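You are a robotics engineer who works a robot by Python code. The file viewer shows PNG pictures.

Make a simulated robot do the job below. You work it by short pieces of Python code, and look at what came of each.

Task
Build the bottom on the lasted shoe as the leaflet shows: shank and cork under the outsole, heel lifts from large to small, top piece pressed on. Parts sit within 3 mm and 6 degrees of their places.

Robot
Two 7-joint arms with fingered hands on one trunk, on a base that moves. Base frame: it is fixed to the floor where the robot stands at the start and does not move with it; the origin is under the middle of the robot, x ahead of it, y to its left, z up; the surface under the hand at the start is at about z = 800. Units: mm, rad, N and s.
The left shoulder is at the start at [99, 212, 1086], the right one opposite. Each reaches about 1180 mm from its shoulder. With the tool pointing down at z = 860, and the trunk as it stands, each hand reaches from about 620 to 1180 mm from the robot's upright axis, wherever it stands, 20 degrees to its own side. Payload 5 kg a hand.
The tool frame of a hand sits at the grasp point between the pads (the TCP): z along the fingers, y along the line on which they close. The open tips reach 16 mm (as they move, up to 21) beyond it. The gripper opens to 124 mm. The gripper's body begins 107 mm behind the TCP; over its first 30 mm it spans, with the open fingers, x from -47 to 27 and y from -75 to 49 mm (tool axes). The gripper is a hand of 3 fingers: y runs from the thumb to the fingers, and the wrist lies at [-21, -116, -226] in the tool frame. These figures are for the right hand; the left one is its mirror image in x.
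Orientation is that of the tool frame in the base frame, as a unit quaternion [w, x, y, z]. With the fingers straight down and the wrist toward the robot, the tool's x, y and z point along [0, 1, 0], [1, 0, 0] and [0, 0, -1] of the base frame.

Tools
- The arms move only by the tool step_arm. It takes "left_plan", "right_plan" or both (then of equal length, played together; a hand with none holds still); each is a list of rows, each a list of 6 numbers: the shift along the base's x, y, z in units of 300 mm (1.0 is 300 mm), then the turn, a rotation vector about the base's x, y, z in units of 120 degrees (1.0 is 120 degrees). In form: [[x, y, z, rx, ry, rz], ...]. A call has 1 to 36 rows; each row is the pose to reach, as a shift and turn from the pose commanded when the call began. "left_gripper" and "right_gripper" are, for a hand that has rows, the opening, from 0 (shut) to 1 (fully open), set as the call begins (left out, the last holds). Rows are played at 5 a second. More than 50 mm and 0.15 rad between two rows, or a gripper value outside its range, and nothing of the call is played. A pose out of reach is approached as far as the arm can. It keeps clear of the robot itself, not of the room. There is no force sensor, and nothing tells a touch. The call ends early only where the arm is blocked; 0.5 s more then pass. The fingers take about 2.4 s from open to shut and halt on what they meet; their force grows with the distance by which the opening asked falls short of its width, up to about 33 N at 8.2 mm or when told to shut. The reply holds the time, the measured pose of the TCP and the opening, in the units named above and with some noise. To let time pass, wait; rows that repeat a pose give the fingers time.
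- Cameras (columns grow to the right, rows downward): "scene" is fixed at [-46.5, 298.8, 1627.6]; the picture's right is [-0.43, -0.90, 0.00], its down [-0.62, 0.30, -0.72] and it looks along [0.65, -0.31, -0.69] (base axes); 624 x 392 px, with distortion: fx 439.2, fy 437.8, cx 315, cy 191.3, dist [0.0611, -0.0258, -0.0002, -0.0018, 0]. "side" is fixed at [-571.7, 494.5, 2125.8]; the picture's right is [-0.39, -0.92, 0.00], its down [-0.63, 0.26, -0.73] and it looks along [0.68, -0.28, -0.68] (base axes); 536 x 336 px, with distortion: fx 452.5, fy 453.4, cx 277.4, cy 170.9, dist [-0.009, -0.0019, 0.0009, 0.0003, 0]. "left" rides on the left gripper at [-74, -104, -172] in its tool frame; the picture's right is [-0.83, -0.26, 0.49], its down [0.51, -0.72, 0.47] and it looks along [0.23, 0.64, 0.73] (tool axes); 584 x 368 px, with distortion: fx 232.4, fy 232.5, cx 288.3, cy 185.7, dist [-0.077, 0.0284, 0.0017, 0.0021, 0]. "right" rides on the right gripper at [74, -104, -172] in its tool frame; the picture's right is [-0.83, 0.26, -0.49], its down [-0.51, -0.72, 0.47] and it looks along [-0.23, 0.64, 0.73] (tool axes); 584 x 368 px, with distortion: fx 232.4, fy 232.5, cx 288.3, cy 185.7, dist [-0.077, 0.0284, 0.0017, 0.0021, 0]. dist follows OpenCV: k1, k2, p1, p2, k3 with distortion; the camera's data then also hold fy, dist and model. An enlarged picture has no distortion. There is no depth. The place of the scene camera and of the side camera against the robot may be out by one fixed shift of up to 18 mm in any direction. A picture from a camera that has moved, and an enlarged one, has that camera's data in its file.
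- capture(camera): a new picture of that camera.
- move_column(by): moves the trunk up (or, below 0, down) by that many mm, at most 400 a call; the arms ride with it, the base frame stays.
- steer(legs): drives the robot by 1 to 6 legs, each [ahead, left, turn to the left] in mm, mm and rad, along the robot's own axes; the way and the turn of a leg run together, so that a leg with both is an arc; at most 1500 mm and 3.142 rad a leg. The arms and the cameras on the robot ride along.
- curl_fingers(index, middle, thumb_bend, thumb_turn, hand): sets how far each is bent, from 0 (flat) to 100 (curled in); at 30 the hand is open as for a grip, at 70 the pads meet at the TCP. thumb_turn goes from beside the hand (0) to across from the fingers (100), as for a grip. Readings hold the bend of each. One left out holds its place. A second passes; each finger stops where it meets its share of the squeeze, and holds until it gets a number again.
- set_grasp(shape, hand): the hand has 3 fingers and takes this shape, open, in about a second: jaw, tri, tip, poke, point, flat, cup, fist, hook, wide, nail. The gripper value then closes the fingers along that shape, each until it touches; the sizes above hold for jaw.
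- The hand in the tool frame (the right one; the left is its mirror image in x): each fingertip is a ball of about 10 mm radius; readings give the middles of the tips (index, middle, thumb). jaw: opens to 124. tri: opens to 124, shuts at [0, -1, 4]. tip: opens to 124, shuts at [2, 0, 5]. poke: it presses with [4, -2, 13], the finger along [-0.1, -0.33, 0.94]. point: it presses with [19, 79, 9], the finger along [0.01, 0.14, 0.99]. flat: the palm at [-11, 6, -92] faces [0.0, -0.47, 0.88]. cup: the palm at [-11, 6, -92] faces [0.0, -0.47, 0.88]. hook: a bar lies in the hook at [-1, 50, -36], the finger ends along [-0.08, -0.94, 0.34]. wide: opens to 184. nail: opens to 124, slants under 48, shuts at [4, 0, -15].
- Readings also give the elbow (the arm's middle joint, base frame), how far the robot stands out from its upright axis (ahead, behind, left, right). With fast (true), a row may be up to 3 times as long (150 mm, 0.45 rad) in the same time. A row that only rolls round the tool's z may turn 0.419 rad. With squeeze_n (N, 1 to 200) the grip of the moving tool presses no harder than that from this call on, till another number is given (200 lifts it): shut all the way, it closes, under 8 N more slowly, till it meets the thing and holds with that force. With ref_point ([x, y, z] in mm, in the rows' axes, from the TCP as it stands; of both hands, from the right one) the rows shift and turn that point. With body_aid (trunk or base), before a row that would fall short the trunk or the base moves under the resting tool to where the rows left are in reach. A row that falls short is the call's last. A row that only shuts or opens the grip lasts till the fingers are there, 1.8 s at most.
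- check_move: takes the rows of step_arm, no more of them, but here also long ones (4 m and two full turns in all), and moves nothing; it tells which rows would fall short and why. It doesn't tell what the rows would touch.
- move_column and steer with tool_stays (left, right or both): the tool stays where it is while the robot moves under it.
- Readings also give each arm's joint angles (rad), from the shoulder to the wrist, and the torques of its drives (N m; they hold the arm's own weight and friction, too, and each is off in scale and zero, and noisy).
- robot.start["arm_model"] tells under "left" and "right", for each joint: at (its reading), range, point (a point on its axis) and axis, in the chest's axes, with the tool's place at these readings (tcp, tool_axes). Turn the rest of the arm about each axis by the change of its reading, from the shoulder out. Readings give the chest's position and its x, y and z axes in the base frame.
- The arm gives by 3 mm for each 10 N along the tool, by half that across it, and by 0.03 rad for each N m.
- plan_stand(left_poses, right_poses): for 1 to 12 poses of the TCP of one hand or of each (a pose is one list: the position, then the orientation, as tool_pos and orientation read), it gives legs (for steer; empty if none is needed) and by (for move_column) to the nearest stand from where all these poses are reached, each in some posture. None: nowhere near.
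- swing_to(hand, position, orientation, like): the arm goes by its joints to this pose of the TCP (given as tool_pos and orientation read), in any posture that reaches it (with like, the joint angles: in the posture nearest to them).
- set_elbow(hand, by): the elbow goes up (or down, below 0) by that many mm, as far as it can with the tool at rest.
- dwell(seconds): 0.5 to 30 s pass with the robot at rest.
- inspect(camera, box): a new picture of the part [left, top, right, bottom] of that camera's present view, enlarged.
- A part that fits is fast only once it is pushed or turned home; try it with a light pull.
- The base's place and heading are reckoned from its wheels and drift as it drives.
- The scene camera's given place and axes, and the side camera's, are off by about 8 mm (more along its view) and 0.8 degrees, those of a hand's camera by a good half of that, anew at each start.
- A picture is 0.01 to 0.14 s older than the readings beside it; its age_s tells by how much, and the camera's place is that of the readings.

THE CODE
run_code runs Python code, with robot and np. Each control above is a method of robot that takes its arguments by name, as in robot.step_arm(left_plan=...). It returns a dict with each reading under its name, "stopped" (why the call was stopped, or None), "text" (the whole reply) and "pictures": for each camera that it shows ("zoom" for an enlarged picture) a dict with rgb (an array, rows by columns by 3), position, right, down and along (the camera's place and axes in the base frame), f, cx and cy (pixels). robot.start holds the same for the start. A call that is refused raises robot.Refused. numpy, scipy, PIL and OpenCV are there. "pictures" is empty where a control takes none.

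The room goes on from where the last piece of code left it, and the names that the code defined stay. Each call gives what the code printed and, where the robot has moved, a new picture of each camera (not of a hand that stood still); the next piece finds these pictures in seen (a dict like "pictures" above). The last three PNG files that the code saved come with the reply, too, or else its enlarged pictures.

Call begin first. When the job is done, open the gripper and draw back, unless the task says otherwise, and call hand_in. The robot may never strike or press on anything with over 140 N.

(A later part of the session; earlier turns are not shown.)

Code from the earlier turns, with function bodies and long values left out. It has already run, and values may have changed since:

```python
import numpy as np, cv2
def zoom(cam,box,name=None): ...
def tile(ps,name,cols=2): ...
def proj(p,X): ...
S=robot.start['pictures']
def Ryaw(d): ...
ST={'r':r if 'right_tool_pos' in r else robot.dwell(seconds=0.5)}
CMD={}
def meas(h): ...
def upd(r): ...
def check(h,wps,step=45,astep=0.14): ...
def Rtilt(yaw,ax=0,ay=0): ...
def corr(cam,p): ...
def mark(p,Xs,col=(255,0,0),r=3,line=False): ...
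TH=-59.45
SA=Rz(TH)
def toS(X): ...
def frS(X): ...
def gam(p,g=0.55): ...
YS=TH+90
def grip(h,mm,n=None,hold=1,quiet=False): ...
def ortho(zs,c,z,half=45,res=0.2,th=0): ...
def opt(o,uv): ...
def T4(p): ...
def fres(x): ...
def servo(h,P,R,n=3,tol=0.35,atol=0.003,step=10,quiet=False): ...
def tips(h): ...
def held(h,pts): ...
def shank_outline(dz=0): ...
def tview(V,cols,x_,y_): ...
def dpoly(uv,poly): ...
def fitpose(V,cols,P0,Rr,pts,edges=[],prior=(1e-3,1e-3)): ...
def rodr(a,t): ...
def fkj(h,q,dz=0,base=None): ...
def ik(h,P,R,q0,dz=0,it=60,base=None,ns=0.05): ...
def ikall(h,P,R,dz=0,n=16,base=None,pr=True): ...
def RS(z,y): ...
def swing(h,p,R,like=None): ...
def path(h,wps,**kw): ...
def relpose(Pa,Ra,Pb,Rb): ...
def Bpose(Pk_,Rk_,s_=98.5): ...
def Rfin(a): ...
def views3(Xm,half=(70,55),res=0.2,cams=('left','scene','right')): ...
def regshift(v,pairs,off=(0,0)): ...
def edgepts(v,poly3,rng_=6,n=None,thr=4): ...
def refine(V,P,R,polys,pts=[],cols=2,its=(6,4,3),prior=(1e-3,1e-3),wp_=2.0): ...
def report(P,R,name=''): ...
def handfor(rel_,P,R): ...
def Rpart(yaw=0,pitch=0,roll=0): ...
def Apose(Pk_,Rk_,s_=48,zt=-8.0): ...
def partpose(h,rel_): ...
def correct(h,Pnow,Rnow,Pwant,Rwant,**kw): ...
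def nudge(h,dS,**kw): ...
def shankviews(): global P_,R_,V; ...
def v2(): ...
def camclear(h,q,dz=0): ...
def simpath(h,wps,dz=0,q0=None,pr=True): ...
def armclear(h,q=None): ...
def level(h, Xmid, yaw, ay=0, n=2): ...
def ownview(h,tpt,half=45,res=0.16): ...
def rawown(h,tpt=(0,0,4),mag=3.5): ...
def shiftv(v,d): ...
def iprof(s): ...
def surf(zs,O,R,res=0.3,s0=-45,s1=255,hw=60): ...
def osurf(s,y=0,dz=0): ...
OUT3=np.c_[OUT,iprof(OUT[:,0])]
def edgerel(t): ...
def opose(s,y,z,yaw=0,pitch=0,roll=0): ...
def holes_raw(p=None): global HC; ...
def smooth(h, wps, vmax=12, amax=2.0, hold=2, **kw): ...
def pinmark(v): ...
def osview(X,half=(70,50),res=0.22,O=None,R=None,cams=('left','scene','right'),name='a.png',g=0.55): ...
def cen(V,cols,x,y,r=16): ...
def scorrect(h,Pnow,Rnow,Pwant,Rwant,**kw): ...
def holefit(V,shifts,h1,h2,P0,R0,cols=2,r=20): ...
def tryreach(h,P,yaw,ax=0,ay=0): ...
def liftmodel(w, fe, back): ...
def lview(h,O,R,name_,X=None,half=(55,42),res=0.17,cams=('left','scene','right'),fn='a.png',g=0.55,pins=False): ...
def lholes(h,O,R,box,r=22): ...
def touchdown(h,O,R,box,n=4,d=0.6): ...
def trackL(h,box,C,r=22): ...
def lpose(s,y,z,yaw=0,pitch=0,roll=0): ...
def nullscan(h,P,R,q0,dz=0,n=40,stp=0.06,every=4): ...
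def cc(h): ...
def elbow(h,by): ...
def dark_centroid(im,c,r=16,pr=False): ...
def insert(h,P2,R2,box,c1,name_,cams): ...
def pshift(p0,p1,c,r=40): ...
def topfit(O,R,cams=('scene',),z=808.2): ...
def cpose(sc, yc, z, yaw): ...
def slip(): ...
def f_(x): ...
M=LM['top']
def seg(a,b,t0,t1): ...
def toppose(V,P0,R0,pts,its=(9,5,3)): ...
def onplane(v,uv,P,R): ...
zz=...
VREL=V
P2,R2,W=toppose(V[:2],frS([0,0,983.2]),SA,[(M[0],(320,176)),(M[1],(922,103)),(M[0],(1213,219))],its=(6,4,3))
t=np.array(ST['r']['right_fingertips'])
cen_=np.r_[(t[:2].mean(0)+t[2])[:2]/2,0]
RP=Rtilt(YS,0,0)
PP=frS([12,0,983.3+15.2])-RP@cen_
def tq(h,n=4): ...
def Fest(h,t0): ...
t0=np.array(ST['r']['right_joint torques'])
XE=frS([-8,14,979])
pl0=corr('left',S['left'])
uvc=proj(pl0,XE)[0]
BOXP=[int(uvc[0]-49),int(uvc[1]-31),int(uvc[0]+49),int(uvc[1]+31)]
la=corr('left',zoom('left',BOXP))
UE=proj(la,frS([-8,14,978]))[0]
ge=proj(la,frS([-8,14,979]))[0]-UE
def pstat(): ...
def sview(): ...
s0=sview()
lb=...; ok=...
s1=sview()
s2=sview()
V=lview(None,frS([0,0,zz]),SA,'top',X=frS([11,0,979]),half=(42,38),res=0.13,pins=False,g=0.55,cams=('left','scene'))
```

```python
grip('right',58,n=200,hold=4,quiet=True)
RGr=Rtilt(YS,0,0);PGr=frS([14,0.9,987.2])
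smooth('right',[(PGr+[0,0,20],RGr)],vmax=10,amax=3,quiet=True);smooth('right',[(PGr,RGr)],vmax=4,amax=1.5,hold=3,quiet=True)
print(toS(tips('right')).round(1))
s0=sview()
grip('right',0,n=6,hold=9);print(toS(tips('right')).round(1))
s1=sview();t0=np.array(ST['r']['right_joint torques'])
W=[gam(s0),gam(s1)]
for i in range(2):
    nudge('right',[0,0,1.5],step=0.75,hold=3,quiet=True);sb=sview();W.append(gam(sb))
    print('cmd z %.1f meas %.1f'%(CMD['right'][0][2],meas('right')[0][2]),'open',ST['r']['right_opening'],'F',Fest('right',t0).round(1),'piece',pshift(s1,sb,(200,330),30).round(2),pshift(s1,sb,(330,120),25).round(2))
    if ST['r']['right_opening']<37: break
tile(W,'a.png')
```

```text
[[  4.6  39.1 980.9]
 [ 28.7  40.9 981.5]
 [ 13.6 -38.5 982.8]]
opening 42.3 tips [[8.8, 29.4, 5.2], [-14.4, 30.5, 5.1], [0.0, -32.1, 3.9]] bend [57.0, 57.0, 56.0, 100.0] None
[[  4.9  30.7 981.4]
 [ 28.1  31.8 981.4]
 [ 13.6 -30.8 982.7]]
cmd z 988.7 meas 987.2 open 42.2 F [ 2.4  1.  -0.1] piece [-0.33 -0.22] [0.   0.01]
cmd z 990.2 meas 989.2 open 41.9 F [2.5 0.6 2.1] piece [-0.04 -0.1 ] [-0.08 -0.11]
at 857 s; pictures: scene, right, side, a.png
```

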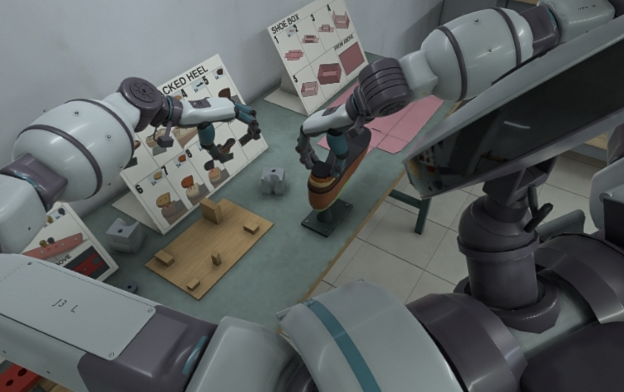

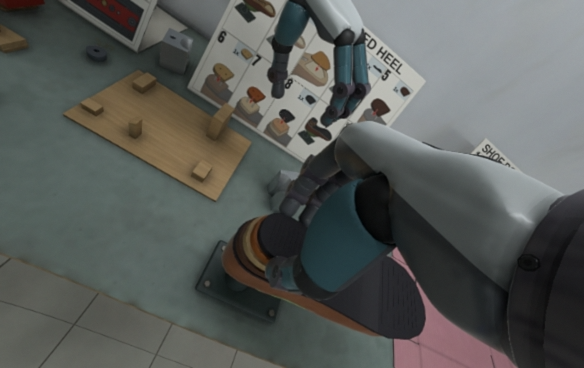

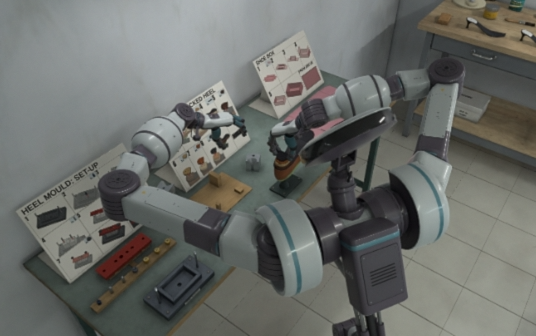

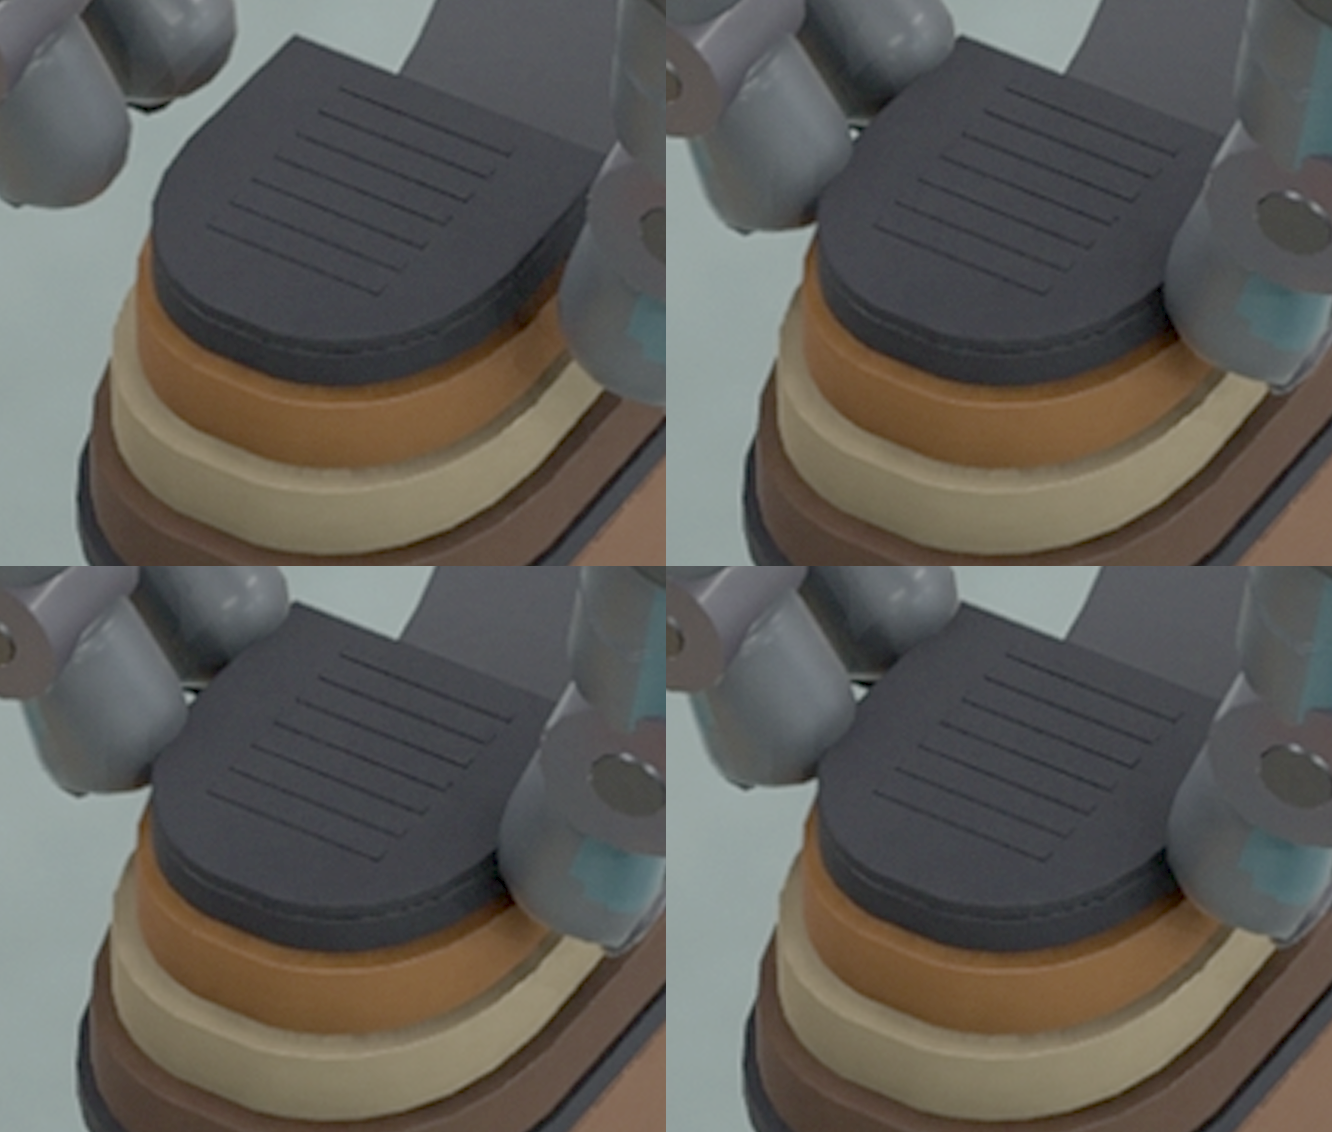

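```python
grip('right',50,n=200,hold=2,quiet=True);grip('right',70,hold=2,quiet=True)
smooth('right',[(CMD['right'][0]+[0,0,70],None)],vmax=14,amax=3,quiet=True)
wr_=[(frS([170,-10,1075]),Ryaw(YS))]
smooth('right',wr_,vmax=25,amax=6,hold=2)
Pw=frS([0,0,944.2])
V=views3(frS([100,0,965]),(130,80),0.36)
tile([mark(gam(v),Pw+OUT3@SA.T,line=True) for v in V],'a.png')
V2=views3(frS([15,0,962]),(55,45),0.18)
tile([gam(v) for v in V2],'b.png')
```

```text
right pos [ 701.4 -188.4 1074.7] yaw 30.5 z [ 0.  0. -1.] open 68.3 err [-1.3   0.38 -0.3 ] q [ 2.59  1.03 -1.91  2.03 -1.62  0.96 -2.62] elb [330.5, -602.4, 1301.0] stop None
at 864 s; pictures: scene, right, side, a.png, b.png
```

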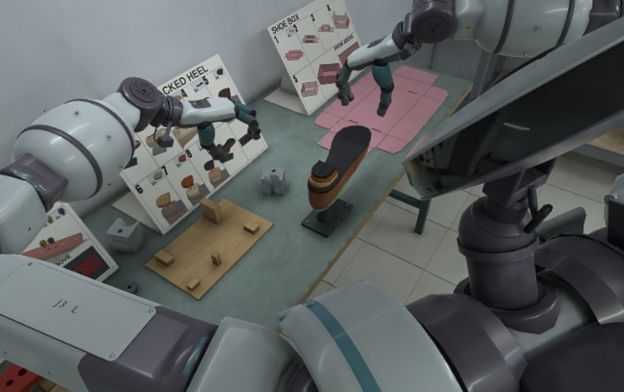

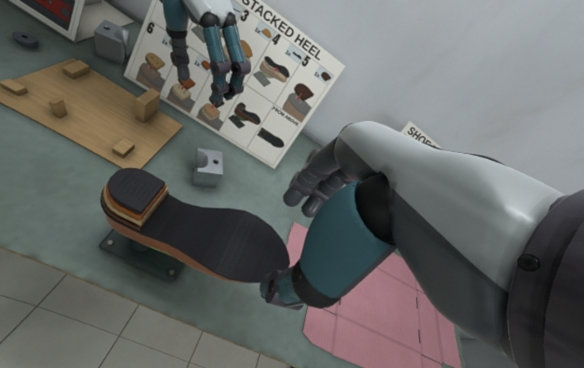

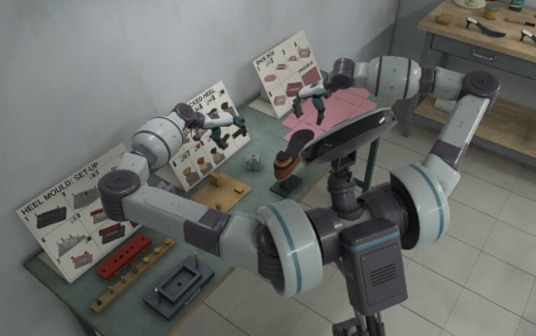

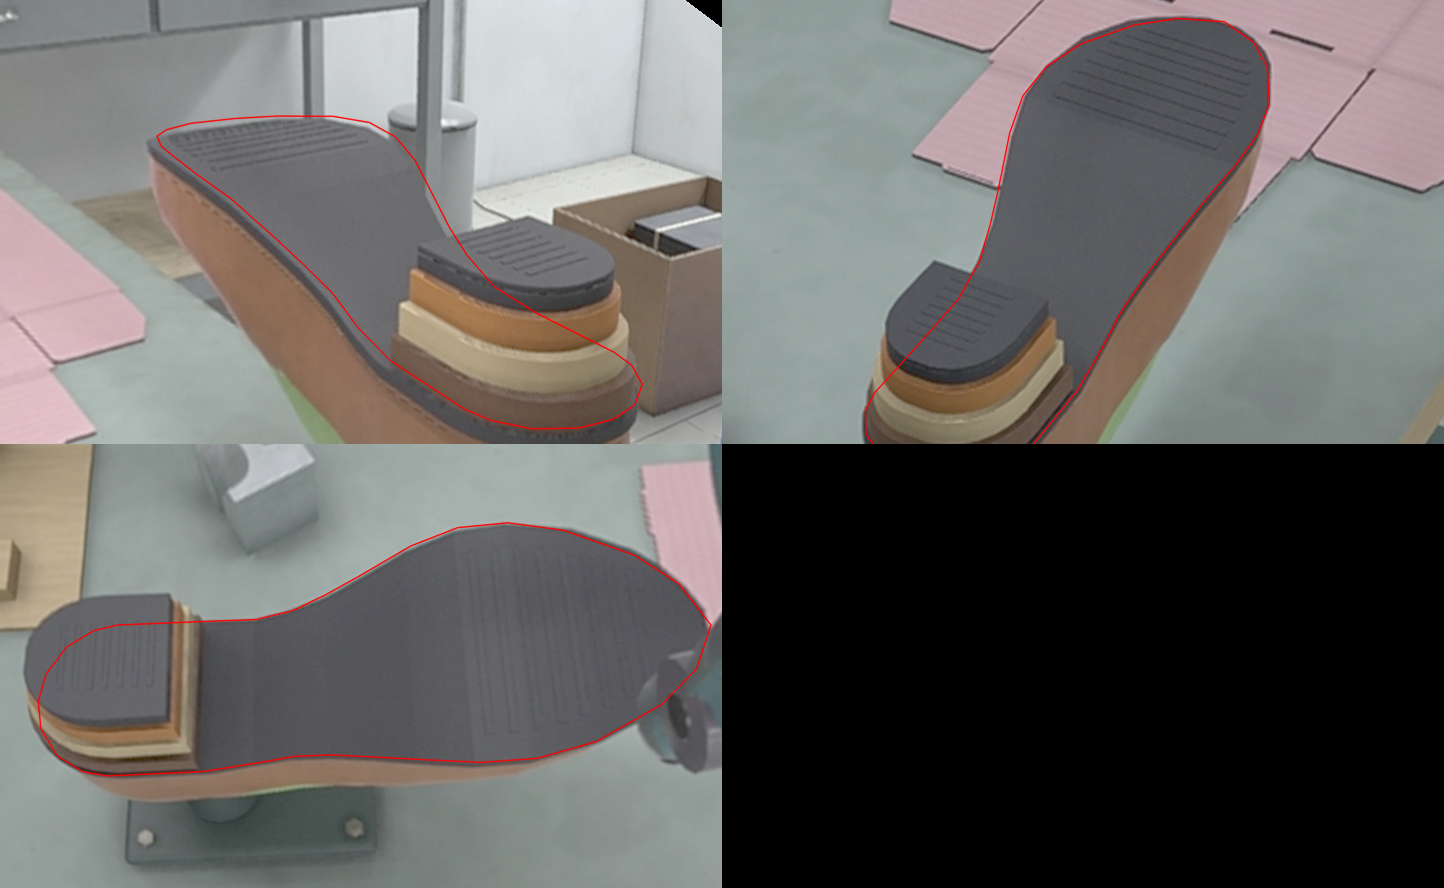

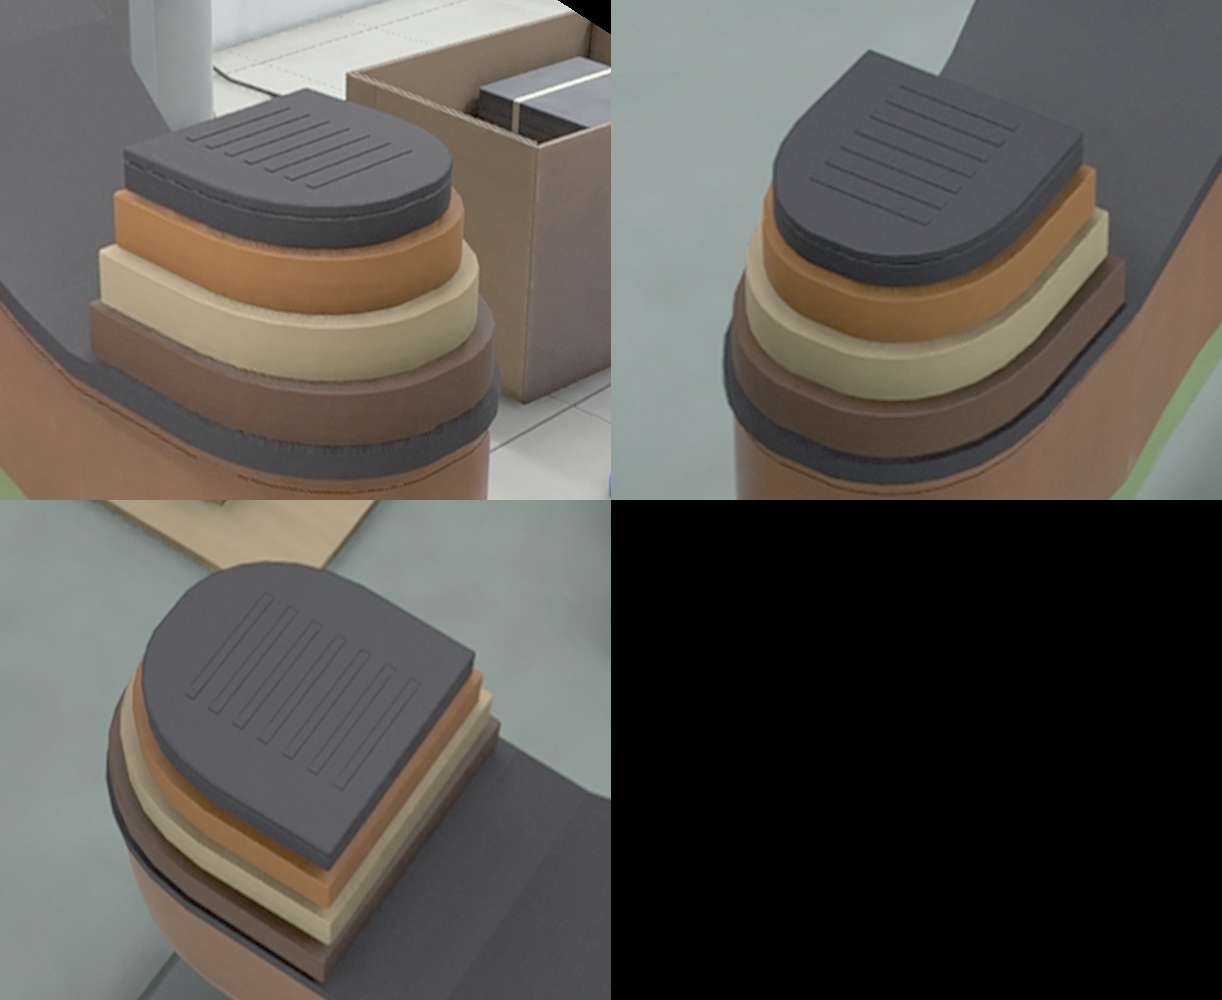

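```python
wl=[(frS([-250,190,1060]),Rtilt(TH-10,-15,0)),(frS([-520,150,1080]),Rtilt(TH+10,-15,0))]
r=check('left',wl)
if 'every row' in r['text']: smooth('left',wl,vmax=35,amax=8,hold=1)
wr_=[(frS([330,-90,1130]),Ryaw(10))]
r=check('right',wr_)
if 'every row' in r['text']: smooth('right',wr_,vmax=30,amax=7,hold=1)
grip('left',124,n=200,hold=4);grip('right',124,hold=4)
N=robot.capture(camera='scene')['pictures']['scene'];N2=robot.capture(camera='side')['pictures']['side']
A=robot.start['pictures']['scene']['rgb'];B=N['rgb']
D=np.clip(np.abs(A.astype(int)-B.astype(int))*3,0,255).astype(np.uint8)
tile([A,B,D,N2['rgb']],'a.png')
```

```text
every row is in reach
left fingertips at the last pose, as now bent (base frame): [[513.0, 447.0, 1086.0], [531.0, 463.0, 1086.0], [459.0, 522.0, 1063.0]]
left pos [ 489.3  487.2 1078.6] yaw -49.4 z [ 0.17 -0.2  -0.97] open 72.7 err [-0.47  0.44 -1.4 ] q [ 2.48  1.89 -1.66  2.08  2.17 -1.14 -0.72] elb [-27.2, 672.6, 1144.2] stop None
every row is in reach
right fingertips at the last pose, as now bent (base frame): [[756.0, -352.0, 1125.0], [761.0, -375.0, 1125.0], [669.0, -375.0, 1126.0]]
right pos [ 714.6 -366.5 1130. ] yaw 10.1 z [-0.    0.01 -1.  ] open 68.3 err [-0.53  0.74  0.  ] q [ 2.64  1.25 -1.84  1.93 -1.64  1.17 -2.6 ] elb [245.0, -654.9, 1268.9] stop None
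opening 122.0 tips [[-8.6, 71.4, 3.7], [15.4, 71.5, 5.1], [-0.1, -71.5, 2.3]] bend [30.0, 30.0, 32.0, 97.0] None
opening 114.3 tips [[8.8, 71.7, 3.2], [-16.4, 70.4, 4.0], [-0.3, -72.4, 1.8]] bend [31.0, 31.0, 34.0, 97.0] None
at 880 s; pictures: scene, right, left, side, a.png
```

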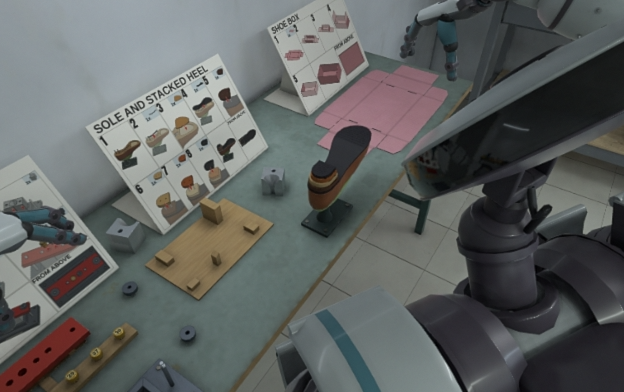

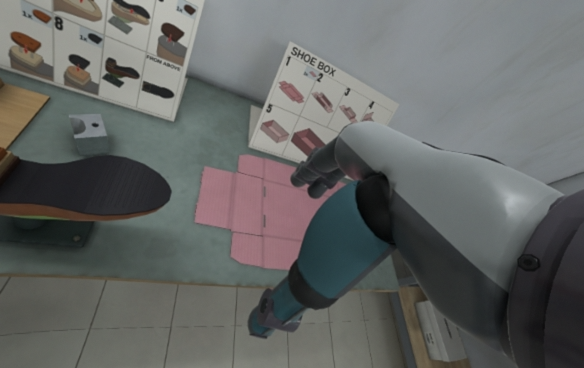

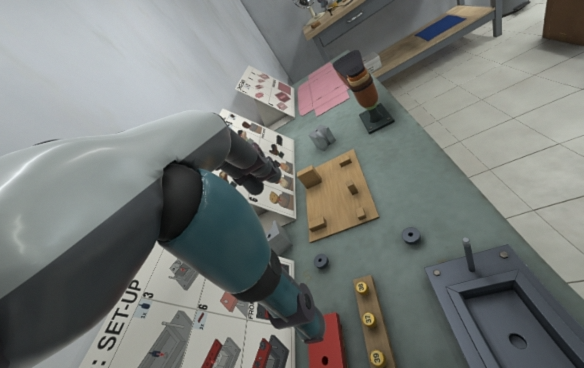

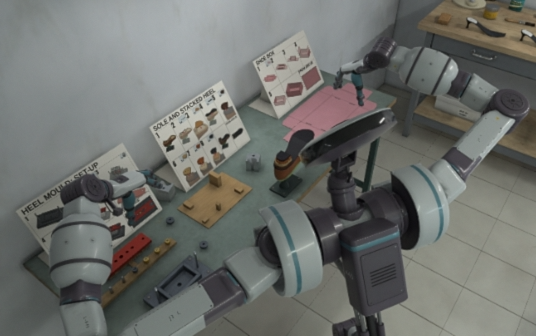

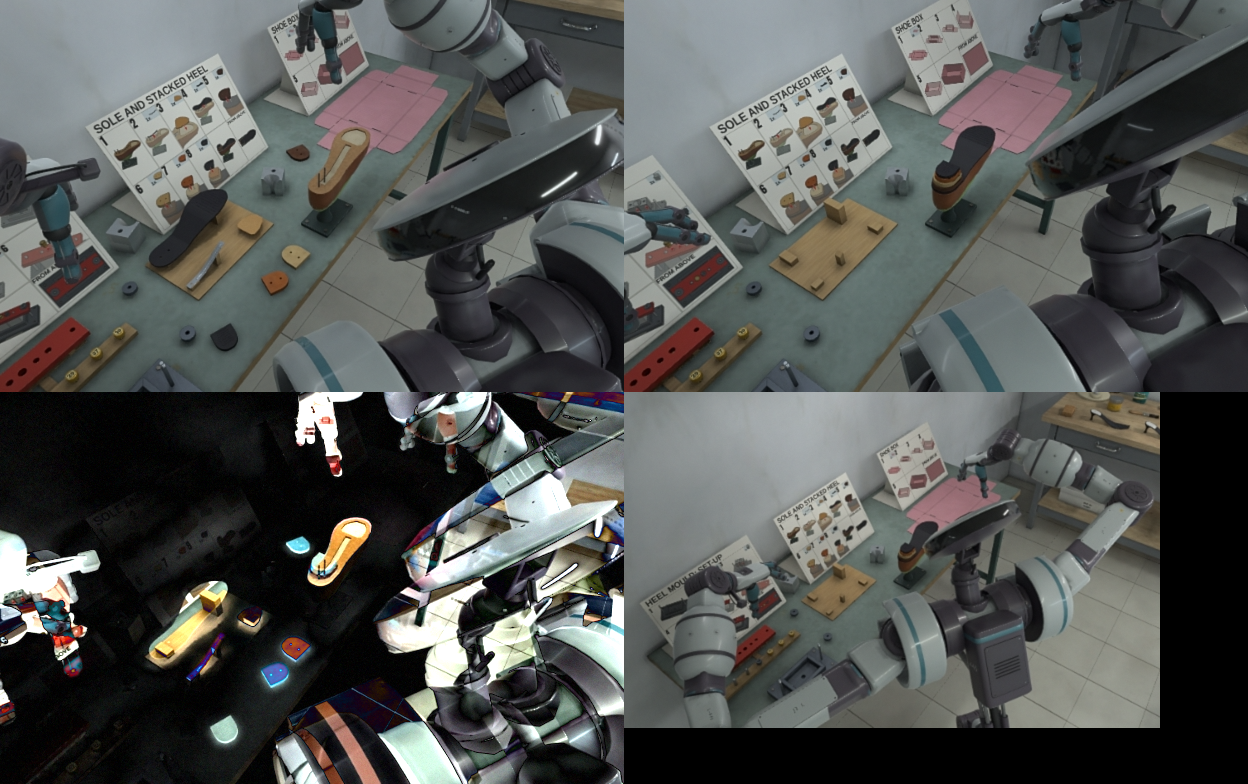

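Request:
hand_in()

```text
Handed in.
```

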